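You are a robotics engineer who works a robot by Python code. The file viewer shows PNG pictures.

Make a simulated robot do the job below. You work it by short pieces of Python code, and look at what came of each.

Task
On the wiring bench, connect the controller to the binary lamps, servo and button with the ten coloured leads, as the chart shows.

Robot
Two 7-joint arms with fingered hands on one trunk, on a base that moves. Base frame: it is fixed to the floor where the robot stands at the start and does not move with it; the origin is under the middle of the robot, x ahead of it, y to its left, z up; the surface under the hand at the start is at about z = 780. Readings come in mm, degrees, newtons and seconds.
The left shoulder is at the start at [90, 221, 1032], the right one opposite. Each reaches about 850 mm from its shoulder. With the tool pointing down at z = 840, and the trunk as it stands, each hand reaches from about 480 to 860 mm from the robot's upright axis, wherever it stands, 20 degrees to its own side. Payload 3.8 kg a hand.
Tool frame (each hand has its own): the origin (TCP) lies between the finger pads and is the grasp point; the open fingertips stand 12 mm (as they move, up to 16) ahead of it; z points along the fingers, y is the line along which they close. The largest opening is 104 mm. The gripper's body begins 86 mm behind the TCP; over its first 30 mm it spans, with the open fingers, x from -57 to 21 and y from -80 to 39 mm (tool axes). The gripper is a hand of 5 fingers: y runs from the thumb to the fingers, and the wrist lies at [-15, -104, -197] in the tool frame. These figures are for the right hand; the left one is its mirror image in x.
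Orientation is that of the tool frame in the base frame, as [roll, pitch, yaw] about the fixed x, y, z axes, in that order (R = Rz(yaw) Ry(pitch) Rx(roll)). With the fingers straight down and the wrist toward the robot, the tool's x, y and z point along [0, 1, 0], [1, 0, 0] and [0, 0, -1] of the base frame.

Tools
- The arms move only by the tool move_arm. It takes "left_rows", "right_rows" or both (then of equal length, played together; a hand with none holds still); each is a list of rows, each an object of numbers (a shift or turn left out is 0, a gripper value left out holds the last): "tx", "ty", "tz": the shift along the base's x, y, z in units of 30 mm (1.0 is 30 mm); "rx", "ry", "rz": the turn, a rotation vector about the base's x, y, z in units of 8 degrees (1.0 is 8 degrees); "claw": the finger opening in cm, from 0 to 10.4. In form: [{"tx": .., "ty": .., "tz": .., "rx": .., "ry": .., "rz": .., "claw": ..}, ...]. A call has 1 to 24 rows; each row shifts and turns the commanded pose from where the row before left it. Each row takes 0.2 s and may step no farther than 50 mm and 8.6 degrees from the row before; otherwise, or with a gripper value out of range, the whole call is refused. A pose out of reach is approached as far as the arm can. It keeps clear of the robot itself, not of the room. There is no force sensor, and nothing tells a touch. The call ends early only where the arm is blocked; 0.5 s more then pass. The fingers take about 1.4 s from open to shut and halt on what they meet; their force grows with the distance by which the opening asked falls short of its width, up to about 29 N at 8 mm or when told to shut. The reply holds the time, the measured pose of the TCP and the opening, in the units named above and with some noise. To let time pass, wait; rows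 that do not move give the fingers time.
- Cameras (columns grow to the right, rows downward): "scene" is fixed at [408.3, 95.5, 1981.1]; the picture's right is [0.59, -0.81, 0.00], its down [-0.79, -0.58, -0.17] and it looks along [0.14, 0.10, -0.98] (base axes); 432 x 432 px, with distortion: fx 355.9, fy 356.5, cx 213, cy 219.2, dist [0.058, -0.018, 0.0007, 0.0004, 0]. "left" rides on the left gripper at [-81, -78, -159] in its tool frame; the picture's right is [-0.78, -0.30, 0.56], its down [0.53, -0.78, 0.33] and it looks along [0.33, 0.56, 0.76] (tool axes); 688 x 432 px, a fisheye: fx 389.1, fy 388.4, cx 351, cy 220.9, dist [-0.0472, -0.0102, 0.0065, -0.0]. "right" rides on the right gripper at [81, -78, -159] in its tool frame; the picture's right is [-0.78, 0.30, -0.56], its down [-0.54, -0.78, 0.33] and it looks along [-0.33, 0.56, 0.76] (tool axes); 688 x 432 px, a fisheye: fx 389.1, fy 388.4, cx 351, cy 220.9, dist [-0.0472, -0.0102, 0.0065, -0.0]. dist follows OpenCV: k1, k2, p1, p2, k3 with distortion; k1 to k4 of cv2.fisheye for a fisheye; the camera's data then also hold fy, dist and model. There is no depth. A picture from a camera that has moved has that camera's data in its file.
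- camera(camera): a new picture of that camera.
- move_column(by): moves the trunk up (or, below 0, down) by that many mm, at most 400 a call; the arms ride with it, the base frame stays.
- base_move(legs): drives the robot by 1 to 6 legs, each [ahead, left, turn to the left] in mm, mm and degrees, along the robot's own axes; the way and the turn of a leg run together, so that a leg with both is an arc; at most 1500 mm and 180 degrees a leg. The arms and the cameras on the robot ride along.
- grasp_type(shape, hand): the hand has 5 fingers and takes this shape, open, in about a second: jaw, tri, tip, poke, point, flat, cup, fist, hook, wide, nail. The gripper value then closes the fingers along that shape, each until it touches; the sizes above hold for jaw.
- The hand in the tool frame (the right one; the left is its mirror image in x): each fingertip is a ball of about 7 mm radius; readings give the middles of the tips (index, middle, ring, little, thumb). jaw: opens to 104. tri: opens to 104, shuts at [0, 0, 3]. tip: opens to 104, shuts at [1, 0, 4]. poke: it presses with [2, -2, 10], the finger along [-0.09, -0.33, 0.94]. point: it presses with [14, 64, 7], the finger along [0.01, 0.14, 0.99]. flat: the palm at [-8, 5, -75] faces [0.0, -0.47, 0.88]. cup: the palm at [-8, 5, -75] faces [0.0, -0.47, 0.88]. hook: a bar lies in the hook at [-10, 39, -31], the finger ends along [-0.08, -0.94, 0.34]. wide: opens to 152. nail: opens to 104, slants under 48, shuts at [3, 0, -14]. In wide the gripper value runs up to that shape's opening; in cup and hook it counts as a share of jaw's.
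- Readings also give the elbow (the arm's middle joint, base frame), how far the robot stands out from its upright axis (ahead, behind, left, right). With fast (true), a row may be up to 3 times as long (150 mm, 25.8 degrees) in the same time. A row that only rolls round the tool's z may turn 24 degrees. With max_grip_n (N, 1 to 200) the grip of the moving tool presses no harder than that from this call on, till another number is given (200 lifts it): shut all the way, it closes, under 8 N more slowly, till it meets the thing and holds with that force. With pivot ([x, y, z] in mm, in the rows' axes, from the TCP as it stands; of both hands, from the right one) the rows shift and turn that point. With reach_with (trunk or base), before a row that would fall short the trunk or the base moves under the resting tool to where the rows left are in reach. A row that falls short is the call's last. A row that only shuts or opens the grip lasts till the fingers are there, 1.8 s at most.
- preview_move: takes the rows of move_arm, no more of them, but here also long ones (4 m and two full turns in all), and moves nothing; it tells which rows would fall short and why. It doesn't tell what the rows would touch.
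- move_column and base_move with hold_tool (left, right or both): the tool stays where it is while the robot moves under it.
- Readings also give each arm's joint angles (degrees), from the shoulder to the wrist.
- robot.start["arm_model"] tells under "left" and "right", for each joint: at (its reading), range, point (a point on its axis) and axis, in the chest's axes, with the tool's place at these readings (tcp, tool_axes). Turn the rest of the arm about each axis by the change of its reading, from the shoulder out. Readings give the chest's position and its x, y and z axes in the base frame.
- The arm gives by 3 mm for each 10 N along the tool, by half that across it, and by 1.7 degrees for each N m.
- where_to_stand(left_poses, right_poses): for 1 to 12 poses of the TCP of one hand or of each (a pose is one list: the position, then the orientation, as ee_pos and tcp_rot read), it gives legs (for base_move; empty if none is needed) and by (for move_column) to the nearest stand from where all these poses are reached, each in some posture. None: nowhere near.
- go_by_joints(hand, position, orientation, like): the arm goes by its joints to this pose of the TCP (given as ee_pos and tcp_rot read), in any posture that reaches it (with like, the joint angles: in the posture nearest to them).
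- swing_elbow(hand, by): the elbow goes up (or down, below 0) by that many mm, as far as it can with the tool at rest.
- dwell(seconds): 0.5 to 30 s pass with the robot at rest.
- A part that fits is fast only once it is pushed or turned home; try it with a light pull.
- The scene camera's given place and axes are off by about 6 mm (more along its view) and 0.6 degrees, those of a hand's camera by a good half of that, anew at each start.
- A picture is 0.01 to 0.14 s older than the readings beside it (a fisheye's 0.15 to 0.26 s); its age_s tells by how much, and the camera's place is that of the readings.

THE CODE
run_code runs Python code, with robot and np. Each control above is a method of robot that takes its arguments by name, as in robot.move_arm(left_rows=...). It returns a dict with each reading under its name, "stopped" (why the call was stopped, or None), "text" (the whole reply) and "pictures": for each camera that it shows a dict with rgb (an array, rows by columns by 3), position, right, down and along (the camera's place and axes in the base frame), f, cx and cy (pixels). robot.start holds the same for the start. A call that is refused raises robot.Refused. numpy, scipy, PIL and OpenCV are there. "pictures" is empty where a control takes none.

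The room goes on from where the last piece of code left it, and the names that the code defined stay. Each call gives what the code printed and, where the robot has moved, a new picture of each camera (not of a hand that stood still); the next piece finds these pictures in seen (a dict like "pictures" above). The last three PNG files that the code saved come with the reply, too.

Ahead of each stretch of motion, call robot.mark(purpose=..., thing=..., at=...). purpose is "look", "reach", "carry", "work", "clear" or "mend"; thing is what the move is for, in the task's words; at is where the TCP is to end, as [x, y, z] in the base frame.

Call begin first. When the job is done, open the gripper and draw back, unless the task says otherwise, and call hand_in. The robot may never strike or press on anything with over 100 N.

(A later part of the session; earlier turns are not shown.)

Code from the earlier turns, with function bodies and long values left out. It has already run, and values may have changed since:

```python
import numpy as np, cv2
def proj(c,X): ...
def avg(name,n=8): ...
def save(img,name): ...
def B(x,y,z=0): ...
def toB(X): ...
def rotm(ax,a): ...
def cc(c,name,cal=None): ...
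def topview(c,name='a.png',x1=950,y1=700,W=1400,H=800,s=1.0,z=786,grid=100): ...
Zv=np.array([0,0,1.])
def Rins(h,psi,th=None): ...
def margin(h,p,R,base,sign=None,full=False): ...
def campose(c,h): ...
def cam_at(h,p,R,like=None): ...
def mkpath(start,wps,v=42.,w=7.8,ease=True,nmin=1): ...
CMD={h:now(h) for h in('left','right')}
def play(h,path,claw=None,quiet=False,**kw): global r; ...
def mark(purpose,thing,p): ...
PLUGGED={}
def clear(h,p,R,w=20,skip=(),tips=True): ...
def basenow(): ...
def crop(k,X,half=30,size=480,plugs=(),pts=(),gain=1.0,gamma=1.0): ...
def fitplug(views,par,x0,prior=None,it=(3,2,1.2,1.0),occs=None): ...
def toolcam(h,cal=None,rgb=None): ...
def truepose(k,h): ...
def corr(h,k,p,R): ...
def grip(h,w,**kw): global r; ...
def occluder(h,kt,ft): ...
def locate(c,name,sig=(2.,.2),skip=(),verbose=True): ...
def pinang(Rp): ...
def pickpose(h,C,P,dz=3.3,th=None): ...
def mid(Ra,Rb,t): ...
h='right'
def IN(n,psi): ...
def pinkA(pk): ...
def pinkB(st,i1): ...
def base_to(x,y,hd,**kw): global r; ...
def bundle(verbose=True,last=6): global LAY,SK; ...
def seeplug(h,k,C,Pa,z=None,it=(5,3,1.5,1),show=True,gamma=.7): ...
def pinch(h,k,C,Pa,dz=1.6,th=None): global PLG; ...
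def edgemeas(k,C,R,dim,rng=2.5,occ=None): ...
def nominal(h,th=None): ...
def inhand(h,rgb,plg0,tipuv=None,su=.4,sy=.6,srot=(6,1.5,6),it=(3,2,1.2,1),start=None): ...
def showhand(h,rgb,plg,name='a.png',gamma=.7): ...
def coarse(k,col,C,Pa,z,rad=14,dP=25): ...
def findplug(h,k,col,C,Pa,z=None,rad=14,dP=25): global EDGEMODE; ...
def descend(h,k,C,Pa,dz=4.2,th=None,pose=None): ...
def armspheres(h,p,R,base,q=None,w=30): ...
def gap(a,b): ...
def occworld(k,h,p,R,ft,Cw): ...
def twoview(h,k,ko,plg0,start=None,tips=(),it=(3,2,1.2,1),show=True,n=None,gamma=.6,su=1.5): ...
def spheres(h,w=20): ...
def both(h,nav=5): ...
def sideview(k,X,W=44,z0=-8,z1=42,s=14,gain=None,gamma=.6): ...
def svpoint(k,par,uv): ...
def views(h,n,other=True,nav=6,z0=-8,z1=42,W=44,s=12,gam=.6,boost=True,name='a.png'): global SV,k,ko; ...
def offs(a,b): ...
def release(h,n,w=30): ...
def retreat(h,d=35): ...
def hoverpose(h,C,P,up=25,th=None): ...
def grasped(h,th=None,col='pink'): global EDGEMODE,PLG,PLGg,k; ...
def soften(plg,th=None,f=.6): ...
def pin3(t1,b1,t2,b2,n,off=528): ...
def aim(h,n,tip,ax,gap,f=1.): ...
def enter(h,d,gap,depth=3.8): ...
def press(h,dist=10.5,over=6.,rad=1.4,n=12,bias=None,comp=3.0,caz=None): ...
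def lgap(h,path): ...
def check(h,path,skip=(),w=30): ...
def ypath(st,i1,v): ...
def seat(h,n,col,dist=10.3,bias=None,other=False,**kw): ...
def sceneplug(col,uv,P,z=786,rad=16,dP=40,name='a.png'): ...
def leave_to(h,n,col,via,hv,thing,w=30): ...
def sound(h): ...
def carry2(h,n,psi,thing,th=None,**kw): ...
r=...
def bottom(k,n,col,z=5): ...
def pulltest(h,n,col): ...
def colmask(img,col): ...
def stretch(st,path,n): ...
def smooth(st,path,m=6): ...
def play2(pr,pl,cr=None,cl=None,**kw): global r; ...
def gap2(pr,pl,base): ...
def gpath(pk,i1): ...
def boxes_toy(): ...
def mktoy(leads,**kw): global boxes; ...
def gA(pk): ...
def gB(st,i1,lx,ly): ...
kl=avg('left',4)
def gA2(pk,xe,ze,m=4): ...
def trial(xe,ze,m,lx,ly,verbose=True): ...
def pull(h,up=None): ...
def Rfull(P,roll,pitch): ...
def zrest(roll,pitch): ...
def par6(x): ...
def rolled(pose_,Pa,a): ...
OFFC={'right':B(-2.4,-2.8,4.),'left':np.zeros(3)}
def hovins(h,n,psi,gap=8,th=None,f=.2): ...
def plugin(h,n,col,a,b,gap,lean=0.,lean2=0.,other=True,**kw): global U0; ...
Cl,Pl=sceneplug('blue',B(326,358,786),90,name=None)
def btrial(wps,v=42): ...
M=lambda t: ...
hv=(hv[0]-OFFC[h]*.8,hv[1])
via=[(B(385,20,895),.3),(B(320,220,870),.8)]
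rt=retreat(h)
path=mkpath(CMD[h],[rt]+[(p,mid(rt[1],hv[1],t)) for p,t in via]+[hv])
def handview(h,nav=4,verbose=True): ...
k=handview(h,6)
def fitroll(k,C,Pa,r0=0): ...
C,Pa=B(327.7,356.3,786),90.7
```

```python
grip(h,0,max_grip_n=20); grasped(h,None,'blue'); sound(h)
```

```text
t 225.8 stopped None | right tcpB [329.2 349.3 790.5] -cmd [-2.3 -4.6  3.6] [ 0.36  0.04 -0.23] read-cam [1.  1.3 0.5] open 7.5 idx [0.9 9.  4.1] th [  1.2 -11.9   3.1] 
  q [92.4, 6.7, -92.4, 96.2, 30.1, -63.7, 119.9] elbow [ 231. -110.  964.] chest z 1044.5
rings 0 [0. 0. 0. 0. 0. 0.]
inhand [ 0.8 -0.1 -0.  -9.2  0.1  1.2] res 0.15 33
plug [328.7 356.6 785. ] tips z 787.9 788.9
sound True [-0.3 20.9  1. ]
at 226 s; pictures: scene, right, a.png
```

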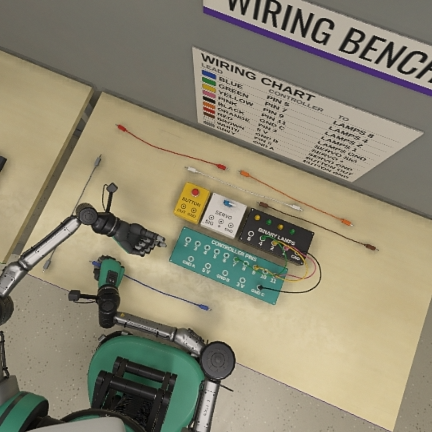

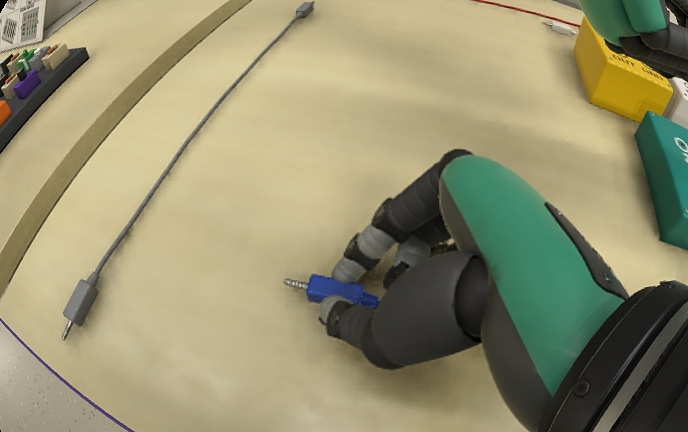

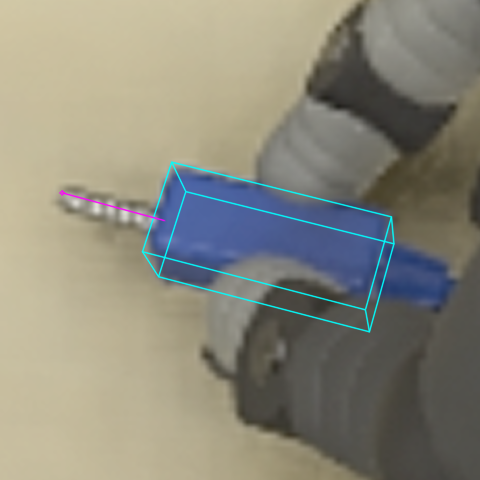

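```python
def posts(h,path,w=12,H=85,skip=()):
    "least distance of the hand (and held pin) from upright cable stubs over the plugged sockets"
    S=spheres(h,w); best=(999,)
    for i,(p,R) in enumerate(path):
        Cs=p+OFFC[h]+S[:,:3]@R.T
        for n in PLUGGED:
            if n in skip: continue
            d=Cs-SK[n]; d[:,2]-=np.clip(d[:,2],0,H); g=np.linalg.norm(d,axis=1)-S[:,3]-2; best=min(best,(round(float(g.min()),1),n,int(g.argmin()),i))
    return best
i1=hovins(h,'L8',124); st=CMD[h]; M=lambda t:mid(st[1],i1[1],t)
path=mkpath(st,[(st[0]+B(0,-5,45),st[1]),(B(322,150,897),M(.3)),(B(425,5,917),M(.75)),(i1[0]+B(-45,35,12),i1[1]),i1])
print(posts(h,path))
if check(h,path[2:],w=12):
    mark('carry','blue lead, plug to LAMPS 8',i1[0]); play(h,path); views(h,'L8')
```

```text
(20.5, '7', 5, 14)
rows 16 clear (24.6, 'plugL4', 5, 15) other arm 33 margin 17
every row is in reach
t 230.3 stopped None | right tcpB [603.8 -73.  877.8] -cmd [-1.9 -4.3  3.7] [ 0.11 -0.16 -0.19] read-cam [ 0.9  0.2 -0. ] open 7.2 idx [ 0.3 10.4  4.3] th [  1.3 -11.6   3.4] 
  q [116.6, 33.8, -109.3, 83.6, 35.2, -63.0, 24.1] elbow [ 215. -247. 1072.] chest z 1044.1
rings 7 [0.07 0.64 0.08 0.04 0.13 0.12]
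rings 15 [-1.29 -0.21  1.14 -0.08 -0.05 -0.02]
right dirs [array([-0.54, -0.84]), array([-0.99, -0.15])] true-cmd [-2.1 -3.9  4.3]
at 231 s; pictures: scene, right, a.png
```

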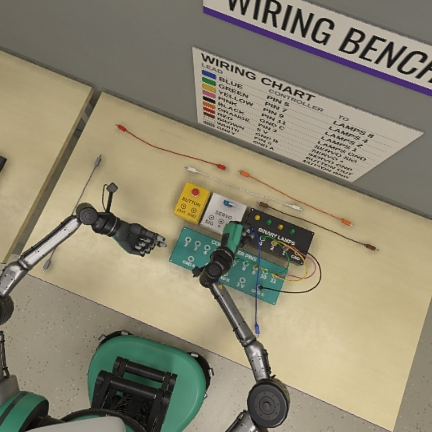

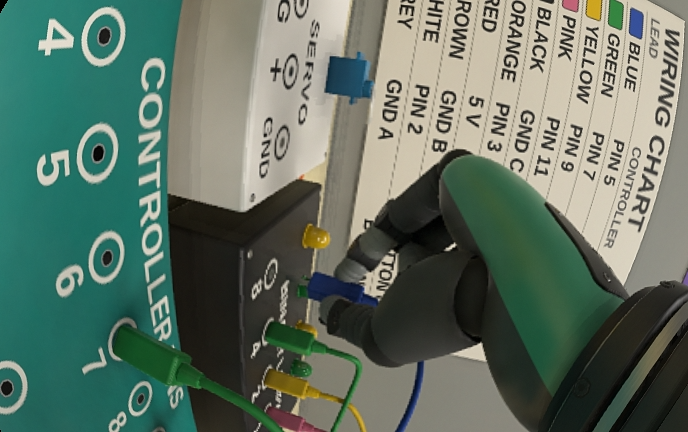

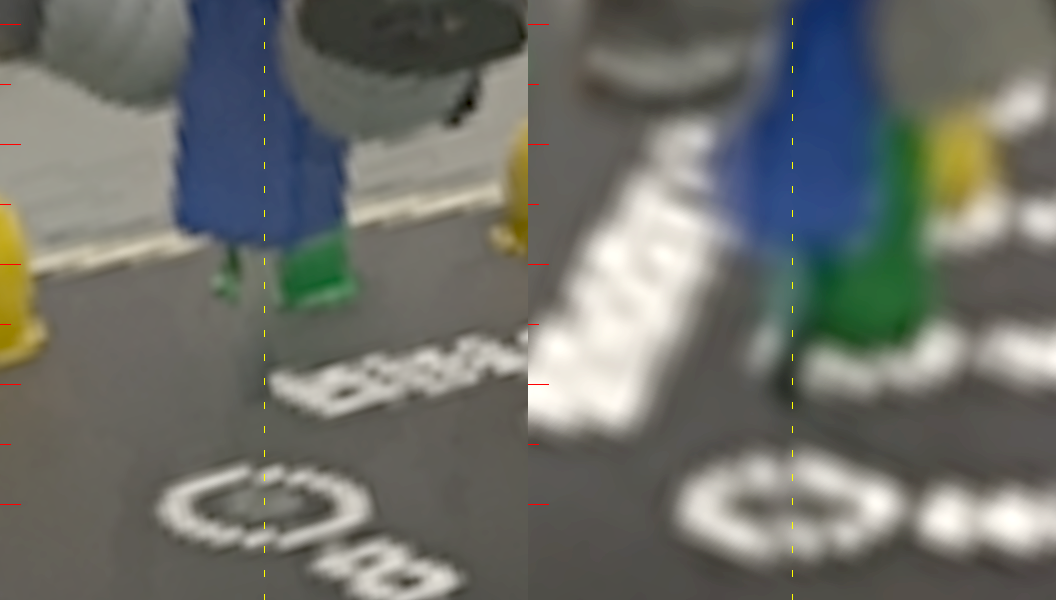

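```python
ok=plugin(h,'L8','blue',-.9,-.4,8.5,1.0,1.5); print('seated',ok)
```

```text
t 231.6 stopped None | right tcpB [602.6 -74.  865.9] -cmd [-2.8 -4.3  4.5] [ 0.14 -0.28 -0.09] read-cam [1.8 1.2 0. ] open 7.2 idx [ 0.3 10.4  4.3] th [  1.  -11.1   3. ] 
  q [115.4, 33.9, -109.5, 83.6, 33.8, -62.7, 25.4] elbow [ 219. -245. 1064.] chest z 1044.2
rings 8 [ 0.7   0.03 -0.37 -0.03  0.2   0.18]
rings 15 [-1.33 -0.11  1.16 -0.07 -0.05 -0.01]
right dirs [array([-0.54, -0.84]), array([-0.99, -0.15])] true-cmd [-2.7 -3.3  5.5]
after entry, lower edge 10.6
t 235.1 stopped None | right tcpB [603.9 -73.4 852.1] -cmd [-1.9 -0.5 11. ] [ 0.1  -0.96 -0.05] read-cam [-0.4 -0.5  0.5] open 8.0 idx [ 0.3 10.4  4.3] th [ 0.  -8.8  2.1] 
  q [114.6, 33.5, -111.3, 83.3, 31.9, -61.6, 27.9] elbow [ 217. -243. 1059.] chest z 1045.1
rings 5 [ 2.86  0.35 -2.05  0.06  0.43  0.21]
right dirs [array([-0.54, -0.84])] true-cmd [-3.  -0.4 11.9]
lower edge -0.7
t 237.0 stopped None | right tcpB [604.1 -73.7 855.3] -cmd [-2.2 -2.9  1.8] [ 0.07 -0.06 -0.14] read-cam [ 0.8  0.5 -0.7] open 8.7 idx [ 0.3 10.4  4.3] th [  3.1 -10.7   3.3] 
  q [115.1, 33.5, -110.7, 83.3, 33.4, -62.0, 26.5] elbow [ 214. -245. 1062.] chest z 1044.0
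rings 6 [-0.64 -0.01 -0.23  0.12  0.14  0.13]
right dirs [array([-0.54, -0.84])] true-cmd [-2.4 -2.4  2.6]
lower edge pressed / pulled -0.7 -0.8
seated True
at 237 s; pictures: scene, right, c.png, b.png
```

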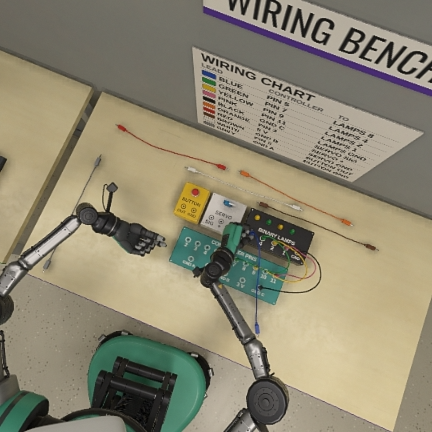

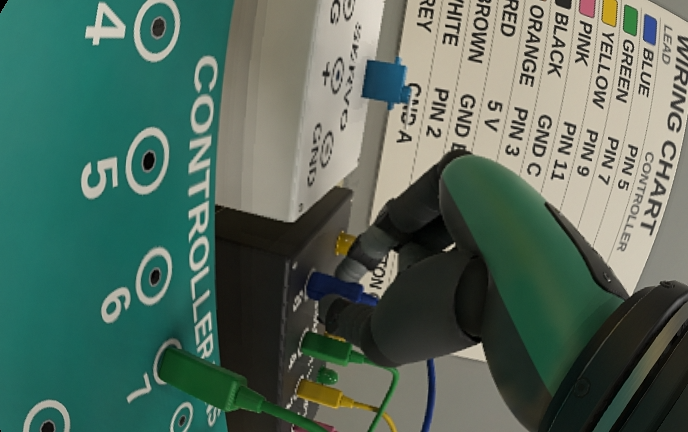

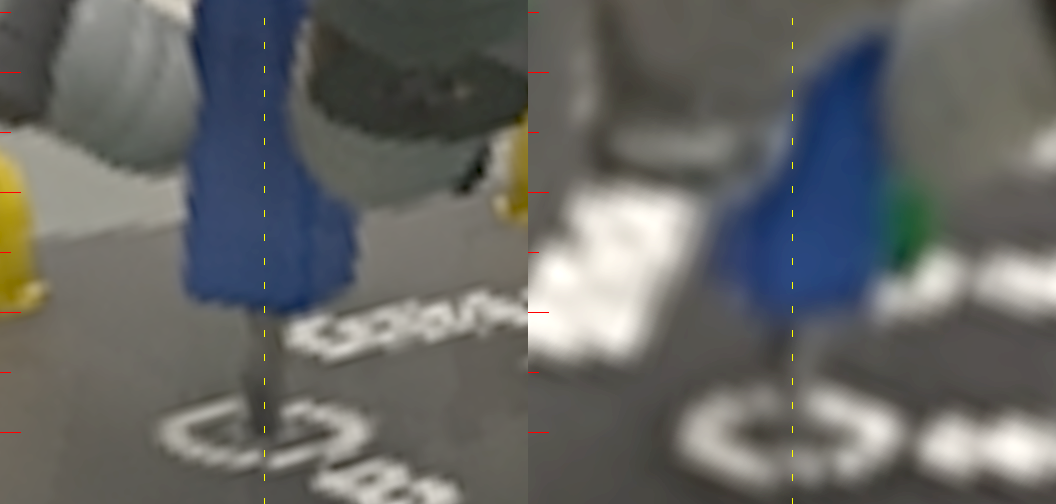

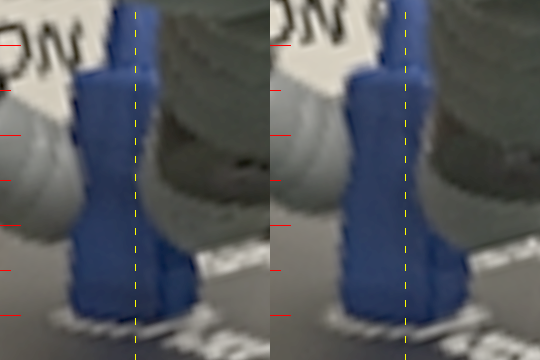

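```python
C,Pa=sceneplug('blue',(257,329),200)
topview(avg('scene',6),'b.png',x1=750,y1=200,W=700,H=550,s=1.6)
bn=basenow()
for th in(36,33):
  for dP in(0,-10,-15):
    p,R=pickpose(h,C,Pa+dP,4.2,th); m,q,el=margin(h,p,R,bn,-1,True); print(th,dP,clear(h,p,R,30),posts(h,[(p,R)],30),int(m),None if q is None else q.round(),toB(p+R@np.array([-15,-104,-197])).round())
```

```text
scene plug [ 334. -208.  786.] 207.5
36 0 [(2.5, 'table', 5), (3.5, 'plugGC', 21), (13.5, 'ctrl', 17)] (7.7, 'GC', 21, 0) 8 [ 119.   39. -136.   57.  150. -107.  -95.] [ 500. -238.  942.]
36 -10 [(2.5, 'table', 5), (5.8, 'ctrl', 17), (11.1, 'plugGC', 20)] (20.2, 'GC', 21, 0) 11 [ 119.   43. -134.   58.  152. -104.  -88.] [ 493. -267.  942.]
36 -15 [(2.5, 'table', 5), (2.9, 'ctrl', 17), (11.5, 'plugGC', 20)] (21.7, 'GC', 20, 0) 12 [ 118.   47. -130.   58.  151. -103.  -84.] [ 487. -280.  942.]
33 0 [(2.5, 'table', 5), (9.5, 'plugGC', 21), (16.4, 'ctrl', 17)] (12.1, 'GC', 21, 0) 9 [ 119.   43. -132.   60.  146. -105.  -95.] [ 493. -242.  949.]
33 -10 [(2.5, 'table', 5), (9.3, 'ctrl', 17), (15.4, 'plugGC', 20)] (23.8, 'GC', 21, 0) 13 [ 119.   47. -130.   61.  148. -102.  -87.] [ 485. -269.  949.]
33 -15 [(2.5, 'table', 5), (6.7, 'ctrl', 17), (15.7, 'plugGC', 20)] (25.2, 'GC', 20, 0) 14 [ 117.   50. -125.   62.  147. -101.  -83.] [ 479. -282.  949.]
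at 237 s; pictures: a.png, b.png
```

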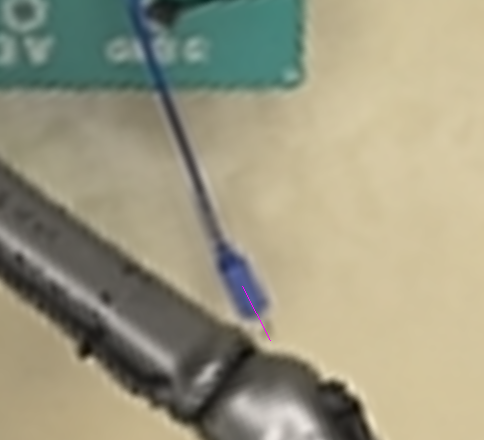

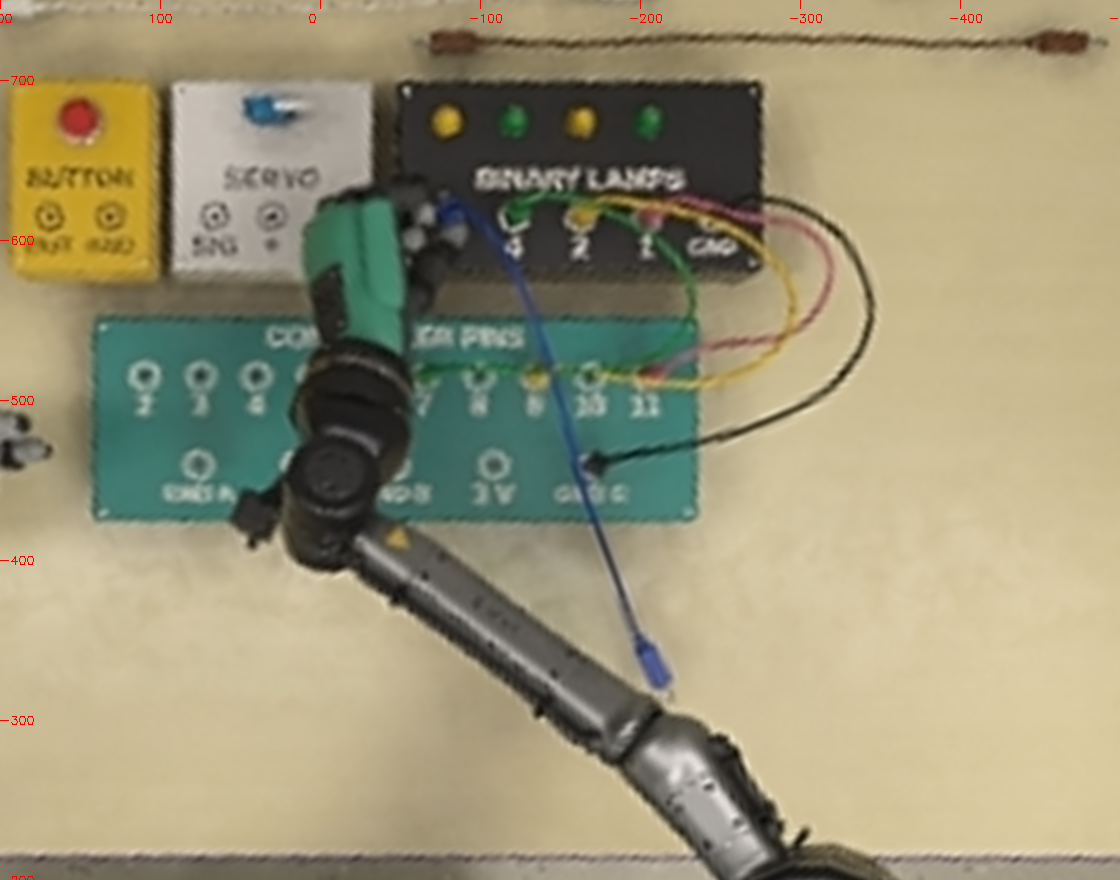

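```python
ks=cc(avg('scene',4),'scene'); kll=locate(kl,'left')
TV={'black':[(597,463),(650,455),(720,438),(790,410),(840,375),(868,325),(865,270),(840,228),(800,203)],'yellow':[(545,377),(600,378),(680,385),(740,378),(785,350),(797,305),(780,258),(740,225),(680,203),(620,200)]}
im=kl['rgb'].astype(float); big=cv2.resize(kl['rgb'][180:400,400:640],None,fx=4,fy=4,interpolation=cv2.INTER_CUBIC)
ARCH={}
for col,pts in TV.items():
    out=[]
    for u,v in pts:
        X=B(750-v/1.6,200-u/1.6,786); zs=np.arange(845,1030,1.); Xs=ks['position']+(X-ks['position'])*((zs-ks['position'][2])/(786-ks['position'][2]))[:,None]; uv=proj(kll,Xs)
        c=np.array([cv2.getRectSubPix(kl['rgb'],(1,1),(float(a),float(b)))[0,0] for a,b in uv]).astype(float)
        s=-c.sum(1) if col=='black' else (c[:,0]+c[:,1])/2-c[:,2]
        i=s.argmax(); out.append(toB(Xs[i]).round()); cv2.circle(big,(int((uv[i,0]-399.5)*4),int((uv[i,1]-179.5)*4)),4,(255,0,0) if col=='black' else (0,0,255),1)
    ARCH[col]=np.array(out); print(col,ARCH[col].astype(int).tolist())
save(big,'a.png'); save(avg('left',4)['rgb'],'b.png')
```

```text
locate [-1.75 -0.22  1.18 -0.08 -0.1  -0.06] (15, np.float64(0.15))
black [[458, -165, 847], [461, -190, 888], [470, -225, 914], [485, -261, 924], [504, -288, 927], [531, -303, 928], [562, -303, 924], [586, -290, 918], [611, -283, 856]]
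yellow [[509, -134, 848], [503, -157, 920], [501, -205, 900], [502, -232, 932], [516, -254, 943], [540, -259, 950], [565, -250, 948], [585, -230, 939], [613, -214, 846], [613, -177, 855]]
at 237 s; pictures: a.png, b.png
```

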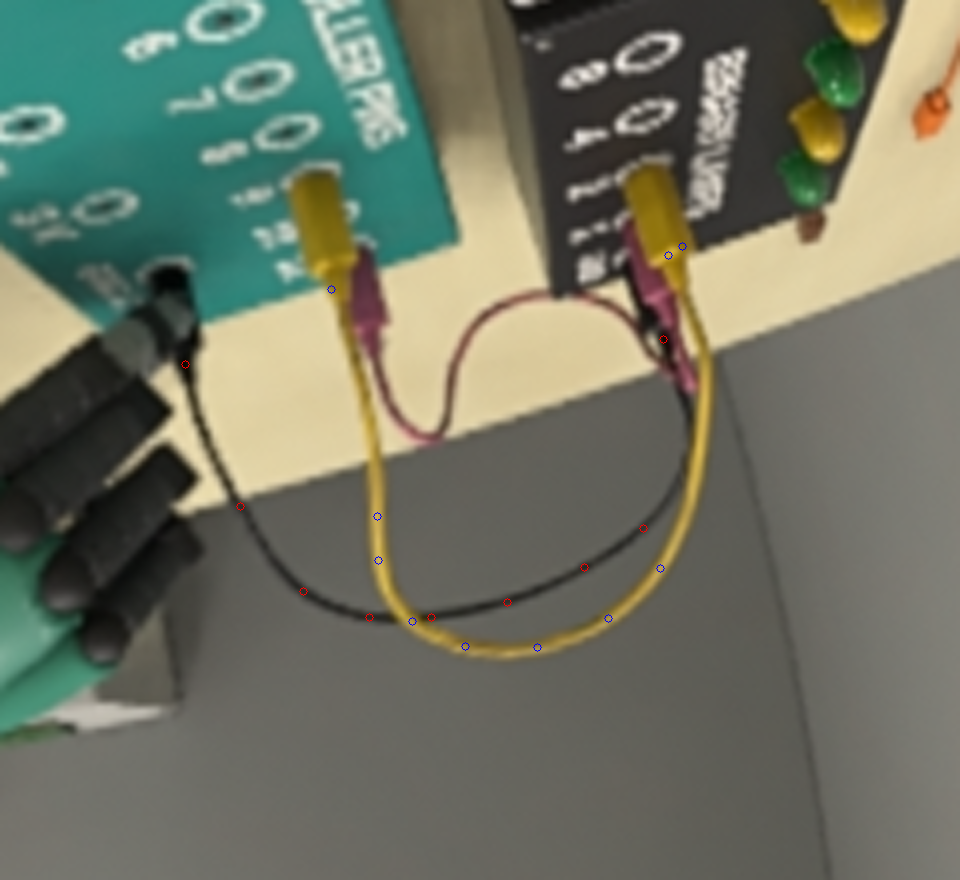

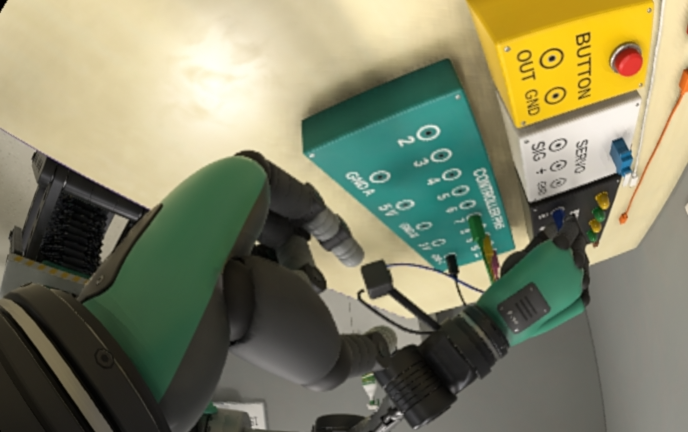

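```python
def dense(P,n=8): P=np.array(P,float); t=np.linspace(0,len(P)-1,n*len(P)); return np.array([np.interp(t,np.arange(len(P)),P[:,j]) for j in range(3)]).T
ARCH={'black':dense([[458,-165,847],[461,-190,888],[470,-225,914],[485,-261,924],[504,-288,927],[531,-303,928],[562,-303,924],[586,-290,918],[604,-255,900],[606,-235,870]]),
 'yellow':dense([[512,-130,848],[508,-140,885],[503,-165,915],[502,-232,935],[516,-254,943],[540,-259,950],[565,-250,948],[585,-230,939],[602,-180,915],[606,-155,870]]),
 'green':dense([[512,-62,848],[510,-75,885],[508,-100,912],[512,-150,930],[522,-182,938],[545,-200,940],[572,-195,938],[597,-160,925],[606,-125,900],[606,-115,870]])}
def archgap(h,p,R,base=None,w=30,skip=()):
    Cs,rad=armspheres(h,p,R,base or basenow(),None,w); Cs=toB(Cs); o=[]
    for n,A in ARCH.items():
        if n in skip: continue
        d=np.linalg.norm(Cs[:,None]-A[None],axis=2).min(1)-rad-2; o.append((round(float(d.min())),n,int(d.argmin())))
    return sorted(o)[:2]
for th in(0,15,22,27,32):
  for dP in(0,-8,-15):
    p,R=pickpose(h,C,Pa+dP,4.2,th); m,q,el=margin(h,p,R,bn,-1,True); print(th,dP,clear(h,p,R,30)[1],archgap(h,p,R),int(m))
for th in(22,25,27):
  for psi in(145,160):
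    PL=nominal(h,th); R=Rins(h,psi,th); p=SK['5']+Zv*17; print('ins',th,psi,clear(h,p,R,12)[:3],archgap(h,p,R),int(margin(h,p,R,bn,-1)))
```

```text
0 0 (51.3, 'ctrl', 16) [(52, 'black', 22), (76, 'yellow', 22)] 30
0 -8 (48.5, 'ctrl', 16) [(61, 'black', 22), (85, 'yellow', 22)] 32
0 -15 (46.5, 'ctrl', 15) [(66, 'black', 17), (94, 'yellow', 22)] 36
15 0 (40.4, 'ctrl', 17) [(12, 'black', 22), (30, 'yellow', 23)] 21
15 -8 (36.2, 'ctrl', 17) [(20, 'black', 22), (43, 'yellow', 23)] 23
15 -15 (33.4, 'ctrl', 17) [(29, 'black', 22), (54, 'yellow', 22)] 26
22 0 (30.5, 'ctrl', 17) [(-7, 'black', 22), (6, 'yellow', 23)] 17
22 -8 (25.8, 'ctrl', 17) [(1, 'black', 22), (18, 'yellow', 23)] 19
22 -15 (22.8, 'ctrl', 17) [(10, 'black', 22), (32, 'yellow', 23)] 22
27 0 (21.6, 'plugGC', 21) [(-20, 'black', 22), (-12, 'yellow', 23)] 14
27 -8 (18.6, 'ctrl', 17) [(-12, 'black', 22), (1, 'yellow', 23)] 16
27 -15 (15.3, 'ctrl', 17) [(-2, 'black', 22), (15, 'yellow', 23)] 18
32 0 (11.5, 'plugGC', 21) [(-32, 'black', 22), (-29, 'yellow', 23)] 10
32 -8 (11.8, 'ctrl', 17) [(-23, 'black', 22), (-16, 'yellow', 23)] 13
32 -15 (8.1, 'ctrl', 17) [(-18, 'black', 23), (0, 'yellow', 23)] 15
ins 22 145 [(7.9, 'ctrl', 0), (15.0, 'table', 25), (41.7, 'plug7', 5)] [(42, 'green', 5), (108, 'yellow', 5)] 34
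ins 22 160 [(7.9, 'ctrl', 0), (15.0, 'table', 25), (40.8, 'plug7', 5)] [(39, 'green', 5), (105, 'yellow', 5)] 31
ins 25 145 [(7.8, 'ctrl', 0), (24.8, 'table', 25), (41.8, 'plug7', 5)] [(42, 'green', 5), (108, 'yellow', 5)] 34
ins 25 160 [(7.8, 'ctrl', 0), (24.8, 'table', 25), (40.8, 'plug7', 5)] [(39, 'green', 5), (105, 'yellow', 5)] 31
ins 27 145 [(7.7, 'ctrl', 0), (31.4, 'table', 25), (41.8, 'plug7', 5)] [(42, 'green', 5), (108, 'yellow', 5)] 34
ins 27 160 [(7.7, 'ctrl', 0), (31.4, 'table', 25), (40.8, 'plug7', 5)] [(39, 'green', 5), (105, 'yellow', 5)] 31
at 237 s; pictures: none, as the robot has not moved
```

```python
thb=24; Pb=203
hv=hoverpose(h,C,Pb,26,thb); hv=(hv[0]-OFFC[h]*.8,hv[1])
ARCH['blue']=dense([[606,-75,870],[600,-80,910],[575,-100,935],[540,-120,938],[500,-140,920],[460,-157,880],[420,-173,835],[380,-190,800]])
via=[(B(470,25,930),.15),(B(345,-40,925),.5),(B(320,-175,880),.9)]
rt=retreat(h); path=mkpath(CMD[h],[rt]+[(p,mid(rt[1],hv[1],t)) for p,t in via]+[hv])
for p,R in path: print(toB(p).round(),archgap(h,p,R),clear(h,p,R,30)[0],int(margin(h,p,R,bn,-1)))
check(h,path,skip=('L8',))
```

```text
[599. -58. 868.] [(16, 'blue', 5), (38, 'green', 8)] (22.6, 'lamps', 0) 46
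[575. -32. 890.] [(44, 'green', 6), (45, 'blue', 5)] (44.5, 'servo', 0) 44
[545.  -9. 908.] [(50, 'green', 5), (80, 'blue', 5)] (57.4, 'plug7', 5) 42
[512.  12. 922.] [(72, 'green', 5), (114, 'blue', 5)] (80.3, 'plug7', 5) 40
[474.  25. 930.] [(98, 'green', 5), (142, 'blue', 5)] (101.6, 'ctrl', 0) 39
[442.  21. 930.] [(113, 'green', 5), (151, 'blue', 5)] (100.4, 'ctrl', 0) 34
[410.  10. 929.] [(129, 'green', 5), (156, 'blue', 5)] (98.9, 'ctrl', 0) 29
[380.  -6. 928.] [(143, 'green', 0), (157, 'blue', 5)] (103.3, 'ctrl', 0) 25
[357. -24. 927.] [(150, 'green', 15), (156, 'blue', 5)] (112.6, 'ctrl', 0) 24
[344. -42. 925.] [(148, 'green', 15), (150, 'blue', 5)] (119.8, 'ctrl', 0) 25
[337. -63. 922.] [(140, 'blue', 5), (142, 'green', 15)] (123.8, 'ctrl', 0) 29
[331. -88. 916.] [(128, 'blue', 5), (136, 'green', 15)] (121.3, 'table', 0) 33
[ 325. -115.  908.] [(116, 'blue', 5), (131, 'black', 16)] (114.3, 'table', 0) 34
[ 322. -142.  898.] [(101, 'blue', 16), (113, 'black', 16)] (105.1, 'table', 0) 29
[ 320. -166.  886.] [(85, 'blue', 16), (96, 'black', 21)] (93.7, 'table', 0) 25
[ 325. -189.  861.] [(61, 'black', 21), (61, 'blue', 16)] (70.7, 'table', 0) 20
[ 339. -206.  826.] [(14, 'black', 22), (23, 'blue', 16)] (36.1, 'table', 0) 16
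[ 344. -210.  815.] [(0, 'black', 22), (12, 'blue', 16)] (25.1, 'table', 5) 15
rows 18 clear (22.6, 'lamps', 0, 0) other arm 50 margin 15
every row is in reach
at 237 s; pictures: scene
```

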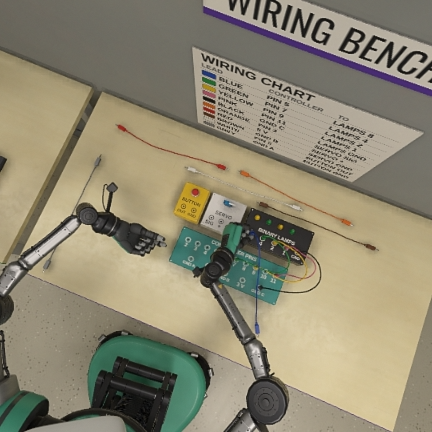

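```python
via=[(B(490,0,922),.17),(B(380,-85,915),.55),(B(332,-180,872),.92)]
path=mkpath(CMD[h],[rt]+[(p,mid(rt[1],hv[1],t)) for p,t in via]+[hv]); print([archgap(h,p,R)[0][0] for p,R in path])
if leave_to(h,'L8','blue',via,hv,'blue lead, free plug'):
    k=handview(h); C,Pa=findplug(h,k,'blue',C,Pa); print(toB(C),Pa); x=fitroll(k,C,Pa)
```

```text
[16, 42, 43, 61, 74, 83, 91, 98, 94, 94, 93, 90, 83, 73, 55, 13, 0]
rows 17 clear (22.5, 'lamps', 0, 0) other arm 76 margin 15
every row is in reach
t 238.8 stopped None | right tcpB [604.3 -73.9 857. ] -cmd [-2.  -3.2  3.5] [ 0.05 -0.23 -0.15] read-cam [ 0.1  0.  -0.8] open 30.3 idx [-0.3 22.2  4. ] th [  0.2 -23.3   3. ] 
  q [115.1, 33.5, -110.7, 83.3, 33.3, -62.1, 26.5] elbow [ 214. -245. 1062.] chest z 1045.1
t 242.7 stopped None | right tcpB [ 338.5 -213.2  818.3] -cmd [-5.1 -3.2  3.4] [-0.01  0.2  -0.01] read-cam [ 2.  -1.1  0.4] open 30.3 idx [-0.3 22.2  4. ] th [  0.2 -23.3   3. ] 
  q [106.2, 57.9, -97.2, 70.3, 128.9, -106.9, -83.6] elbow [ 149. -345. 1032.] chest z 1045.9
rings 8 [-0.31  0.08  1.01  0.19  0.05  0.19]
plug [ 333.8 -206.8  213.7] [0.09 0.08 0.49] 0.43 75
[ 333.78107252 -206.77434637  786.        ] 213.65737435686694
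  roll fit [ 333.7 -206.9  211.2   -7.6] 0.18 74
  roll fit [ 333.8 -207.1  211.1  -35. ] 0.18 72
  roll fit [ 333.8 -207.1  211.1   55. ] 0.18 72
at 243 s; pictures: scene, right, a.png, b.png
```

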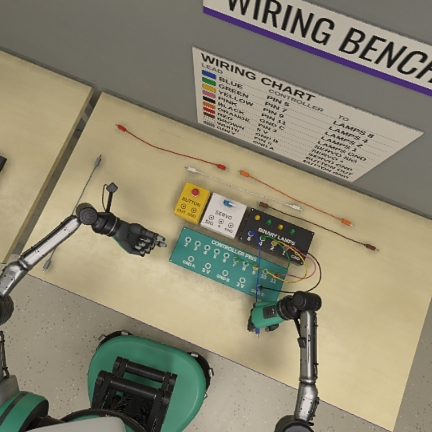

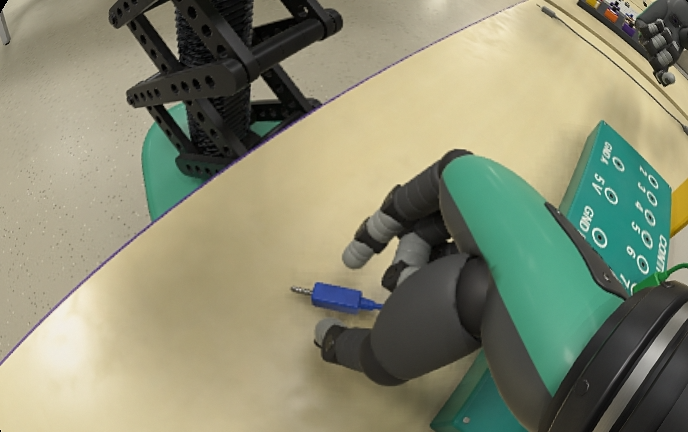

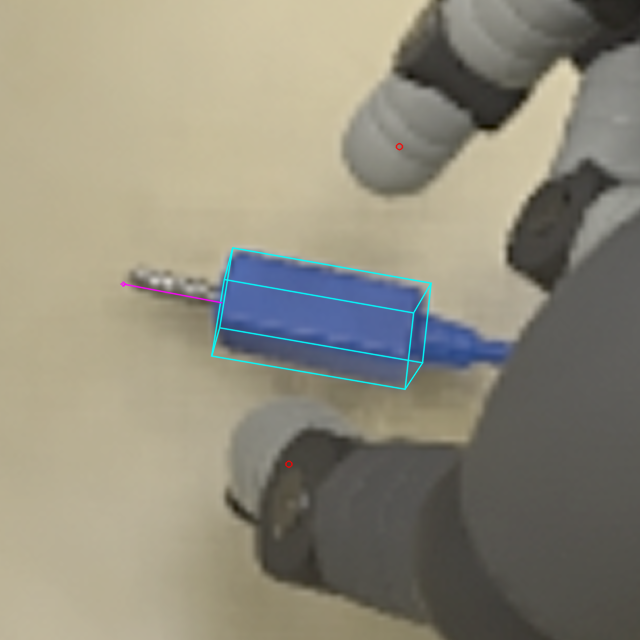

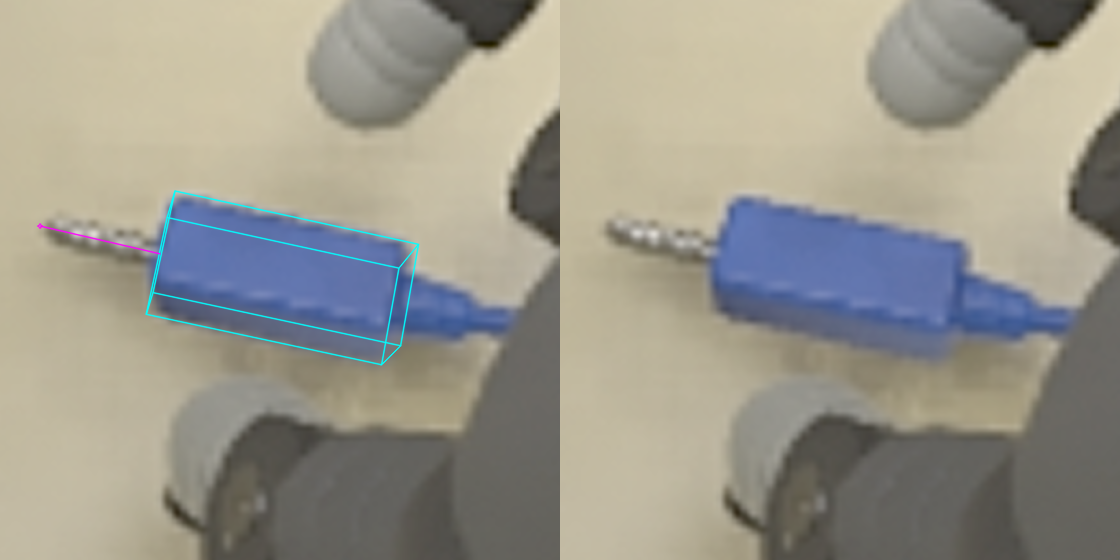

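```python
thb=23.5; C,Pa=B(333.8,-206.9,786),206.5
def pinchit(h):
    grip(h,0,max_grip_n=20); ft=np.array(r[h+'_fingertips'])
    if ft[0][1]-ft[4][1]>25: grip(h,0,max_grip_n=20)
ps=corr(h,k,*pickpose(h,C,Pa,4.2,thb)); print(archgap(h,*ps))
if check(h,[ps]):
    descend(h,k,C,Pa,th=thb); pinchit(h); grasped(h,thb,'blue'); sound(h)
```

```text
[(-15, 'black', 22), (-3, 'yellow', 23)]
rows 1 clear (-0.4, 'table', 5, 0) other arm 305 margin 16
every row is in reach
t 244.1 stopped None | right tcpB [ 340.  -204.3  791.2] -cmd [-2.8 -2.5  1.9] [ 0.24  0.03 -0.39] read-cam [ 0.7 -1.3  2.7] open 30.4 idx [-0.3 22.2  4. ] th [  0.2 -23.3   3. ] 
  q [105.3, 56.1, -100.1, 70.4, 128.5, -104.1, -87.6] elbow [ 154. -340. 1024.] chest z 1045.9
t 244.8 stopped None | right tcpB [ 340.4 -204.7  791.4] -cmd [-2.3 -2.8  2.1] [ 0.18 -0.06 -0.4 ] read-cam [ 0.7 -1.3  2.8] open 14.0 idx [ 1.1 12.8  3.9] th [  0.2 -17.9   2.3] 
  q [105.3, 56.1, -100.1, 70.3, 128.4, -104.2, -87.7] elbow [ 157. -338. 1027.] chest z 1045.9
t 245.7 stopped None | right tcpB [ 339.8 -204.4  791.5] -cmd [-2.9 -2.5  2.2] [ 0.18 -0.05 -0.39] read-cam [ 0.7 -1.4  2.6] open 6.4 idx [2.9 8.3 3.7] th [ -1.2 -13.2   1.9] 
  q [105.3, 56.1, -100.1, 70.5, 128.4, -104.1, -87.6] elbow [ 155. -335. 1026.] chest z 1045.9
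rings 7 [-0.42 -0.72  0.85  0.07  0.11  0.23]
inhand [  3.6   0.8  -0.  -18.5   0.   25.4] res 0.17 45
plug [ 331.9 -208.8  786. ] tips z 789.9 789.9
sound True [ 4.1 21.5  1.8]
at 246 s; pictures: scene, right, a.png
```

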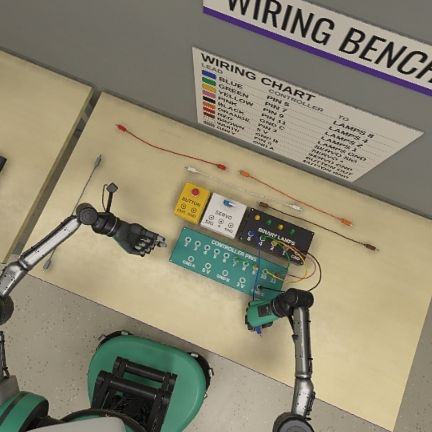

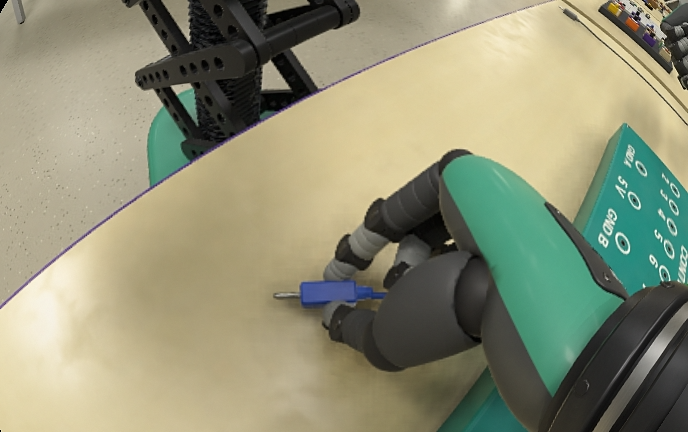

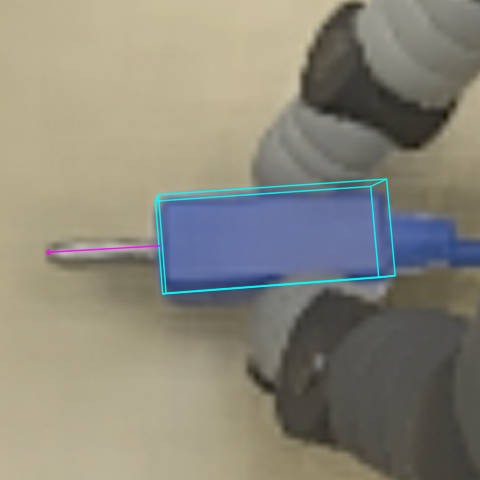

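```python
p0,R0=truepose(k,h); PLG=inhand(h,k['rgb'],nominal(h,thb),srot=(8,1,12)); C0=p0+R0@PLG[0]; P0=pinang(R0@PLG[1]); print(toB(C0),P0)
P0=229; Cn,Pn=B(322,-95,0)+Zv*C0[2],158
Q=rotm([0,0,1],np.radians(Pn-P0)); pe,Re=corr(h,k,Cn+Q@(p0-C0),Q@R0); st=CMD[h]
path=mkpath(st,[(st[0]+B(-8,8,10),mid(st[1],Re,.1)),((st[0]+pe)/2+B(-12,0,12),mid(st[1],Re,.55)),(pe+Zv*4,Re),(pe+Zv*.3,Re)])
print([archgap(h,p,R)[0][0] for p,R in path])
if check(h,path,w=12):
    mark('mend','blue lead, free plug',pe); play(h,path); grip(h,32)
    k=handview(h); C,Pa=findplug(h,k,'blue',Cn,Pn); print(toB(C),Pa); x=fitroll(k,C,Pa)
```

```text
inhand [  3.6   0.8  -0.  -18.5   0.   25.4] res 0.17 45
[ 331.85427757 -208.7733765   785.98258985] 231.19309592121328
[-6, 5, 13, 17, 20, 21, 24, 28, 32, 32, 30]
rows 11 clear (-0.1, 'table', 5, 10) other arm 248 margin 18
every row is in reach
t 248.5 stopped None | right tcpB [ 330.8 -103.   793.3] -cmd [-2.  -4.6  3.7] [-0.01 -0.02 -0.08] read-cam [ 0.6  0.2 -0.3] open 6.3 idx [1.3 8.1 3.7] th [ -3.9 -13.    2.1] 
  q [102.3, 81.6, -96.6, 111.6, 118.4, -49.3, -16.5] elbow [  46. -406. 1025.] chest z 1045.9
t 249.8 stopped None | right tcpB [ 330.6 -103.9  792.2] -cmd [-2.2 -5.5  2.6] [-0.01 -0.05 -0.11] read-cam [-0.3  1.9  0.1] open 32.0 idx [ 0.4 23.1  3.2] th [  0.6 -24.    2.6] 
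  q [102.2, 81.7, -96.7, 111.7, 118.4, -49.2, -16.6] elbow [  45. -408. 1026.] chest z 1045.8
rings 12 [-0.93  0.51  0.49  0.12  0.04  0.13]
plug [326.2 -96.3 159.9] [0.11 0.05 0.35] 0.41 87
[326.22057595 -96.29270148 786.        ] 159.93187635650511
  roll fit [326.1 -96.7 159.9  -6.2] 0.18 83
  roll fit [326.  -96.9 159.7 -33.8] 0.15 84
  roll fit [326.  -96.9 159.7  56.2] 0.15 84
at 250 s; pictures: scene, right, a.png, b.png
```

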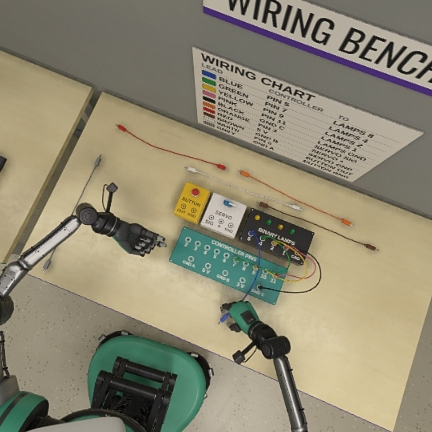

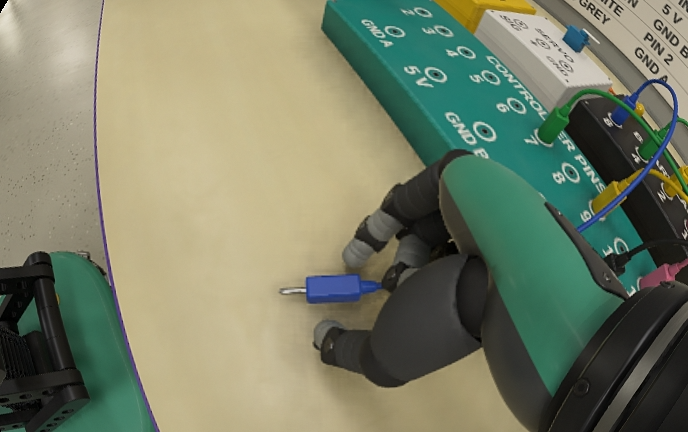

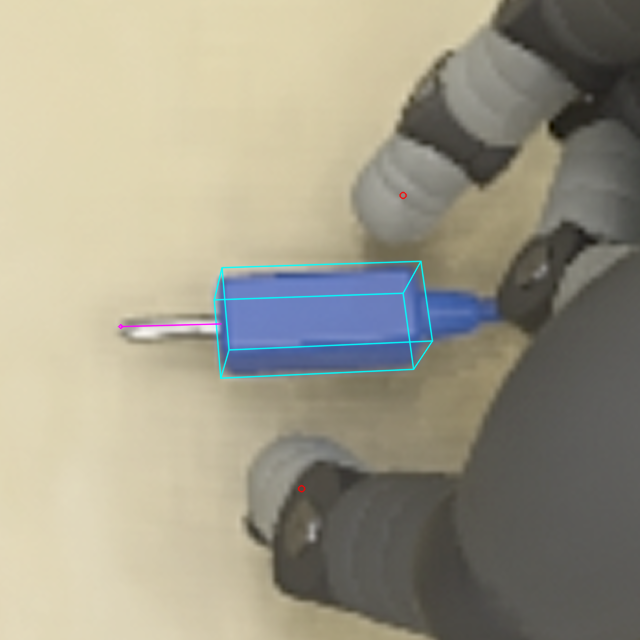

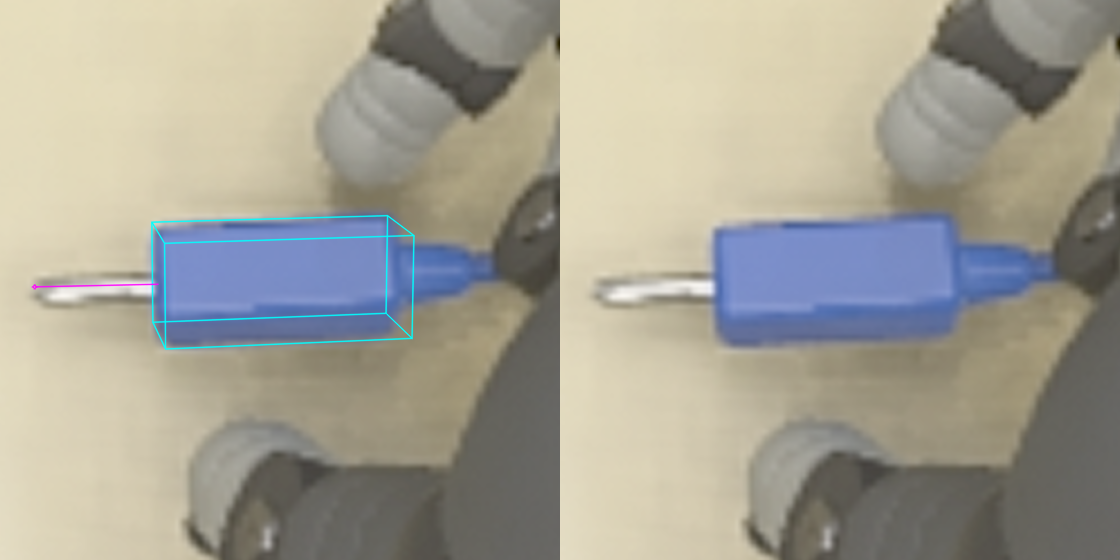

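```python
C,Pa=B(326.2,-96.5,786),160.2
p,R=corr(h,k,*pickpose(h,C,Pa,4.4)); st=CMD[h]
path=mkpath(st,[((st[0]+p)/2+Zv*3.5,mid(st[1],R,.5)),(p+Zv*1.5,R)])+[(p,R)]
print(clear(h,p+OFFC[h],R,30),archgap(h,p,R))
mark('reach','blue lead, free plug',p); play(h,path,claw=30); pinchit(h); grasped(h,None,'blue'); sound(h)
```

```text
[(4.1, 'table', 5), (5.4, 'ctrl', 17), (21.3, 'plugGC', 21)] [(3, 'blue', 21), (7, 'black', 23)]
t 251.5 stopped None | right tcpB [332.4 -98.2 792.7] -cmd [-2.1 -3.9  3.2] [-0.1   0.11 -0.28] read-cam [0.7 0.6 1.8] open 30.3 idx [ 0.4 22.5  3.9] th [ -0.4 -23.1   3.4] 
  q [103.5, 64.4, -100.3, 87.2, 140.6, -73.9, -42.9] elbow [ 126. -365. 1021.] chest z 1042.1
t 253.1 stopped None | right tcpB [332.3 -98.4 792.8] -cmd [-2.2 -4.1  3.3] [-0.11  0.07 -0.33] read-cam [0.8 0.6 1.6] open 8.4 idx [ 0.5 11.   3.1] th [  0.3 -10.1   2.9] 
  q [103.5, 64.5, -100.3, 87.2, 140.6, -73.8, -42.9] elbow [ 126. -365. 1021.] chest z 1042.0
rings 14 [-0.8  -0.24  1.24  0.04  0.12  0.3 ]
inhand [ -0.1  -0.7  -0.  -10.7   0.1   3. ] res 0.16 33
plug [326.6 -94.6 786.7] tips z 790.1 790.2
sound True [ 0.2 21.1  0.2]
at 253 s; pictures: scene, right, a.png
```

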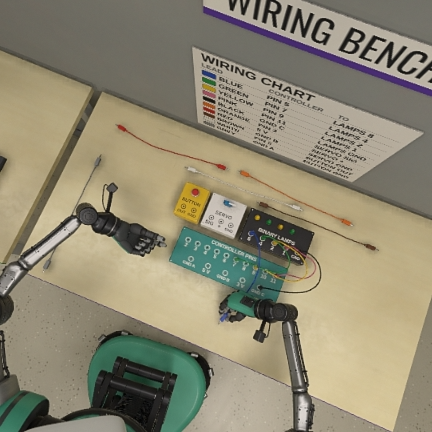

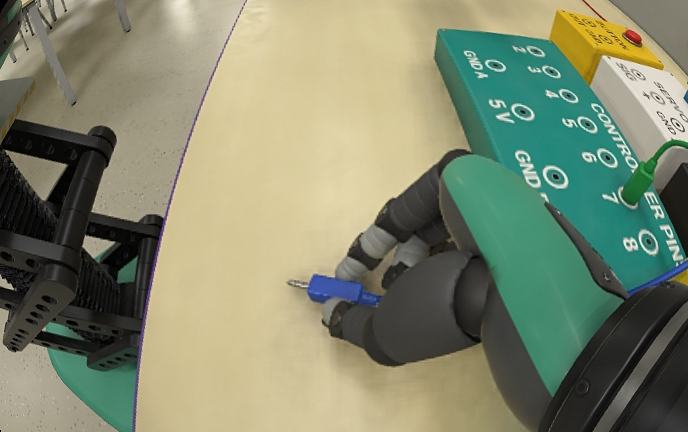

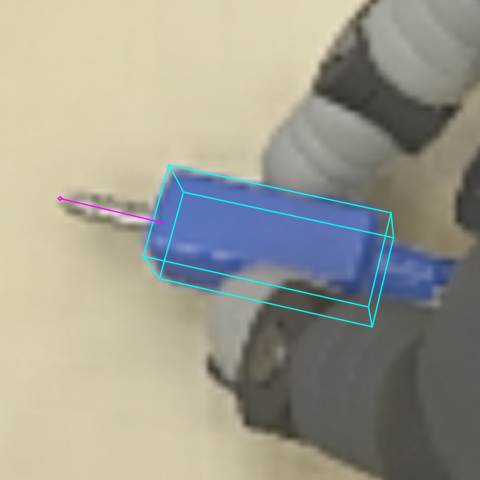

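```python
i2=hovins(h,'5',147); st=CMD[h]
path=mkpath(st,[(st[0]+B(-3,5,40),mid(st[1],i2[1],.08)),(B(385,-25,880),mid(st[1],i2[1],.55)),(i2[0]+B(-45,0,25),mid(st[1],i2[1],.9)),i2])
print([archgap(h,p,R,skip=('blue',))[0][0] for p,R in path],posts(h,path))
if check(h,path[2:],w=12):
    mark('carry','blue lead, plug to PIN 5',i2[0]); play(h,path); views(h,'5')
```

```text
[27, 63, 87, 92, 97, 98, 99, 101, 105, 101, 87, 71, 49, 45] (27.8, 'GC', 21, 0)
rows 12 clear (28.1, 'ctrl', 0, 11) other arm 68 margin 24
every row is in reach
t 256.6 stopped None | right tcpB [505.6   8.  855.6] -cmd [-4.4 -2.4  2.2] [ 0.24 -0.04  0.04] read-cam [ 1.3 -0.3  0.7] open 6.9 idx [ 0.5 11.   3.1] th [-0.5 -8.8  2.1] 
  q [115.0, 44.4, -108.3, 111.1, 25.8, -58.0, 23.5] elbow [ 192. -291. 1059.] chest z 1044.7
rings 8 [ 0.33  0.22 -1.39  0.09  0.19  0.19]
rings 12 [-1.31  0.15  1.39 -0.05 -0.02  0.04]
right dirs [array([-0.17, -0.99]), array([-0.99,  0.1 ])] true-cmd [-4.6 -2.3  4.1]
at 257 s; pictures: scene, right, a.png
```

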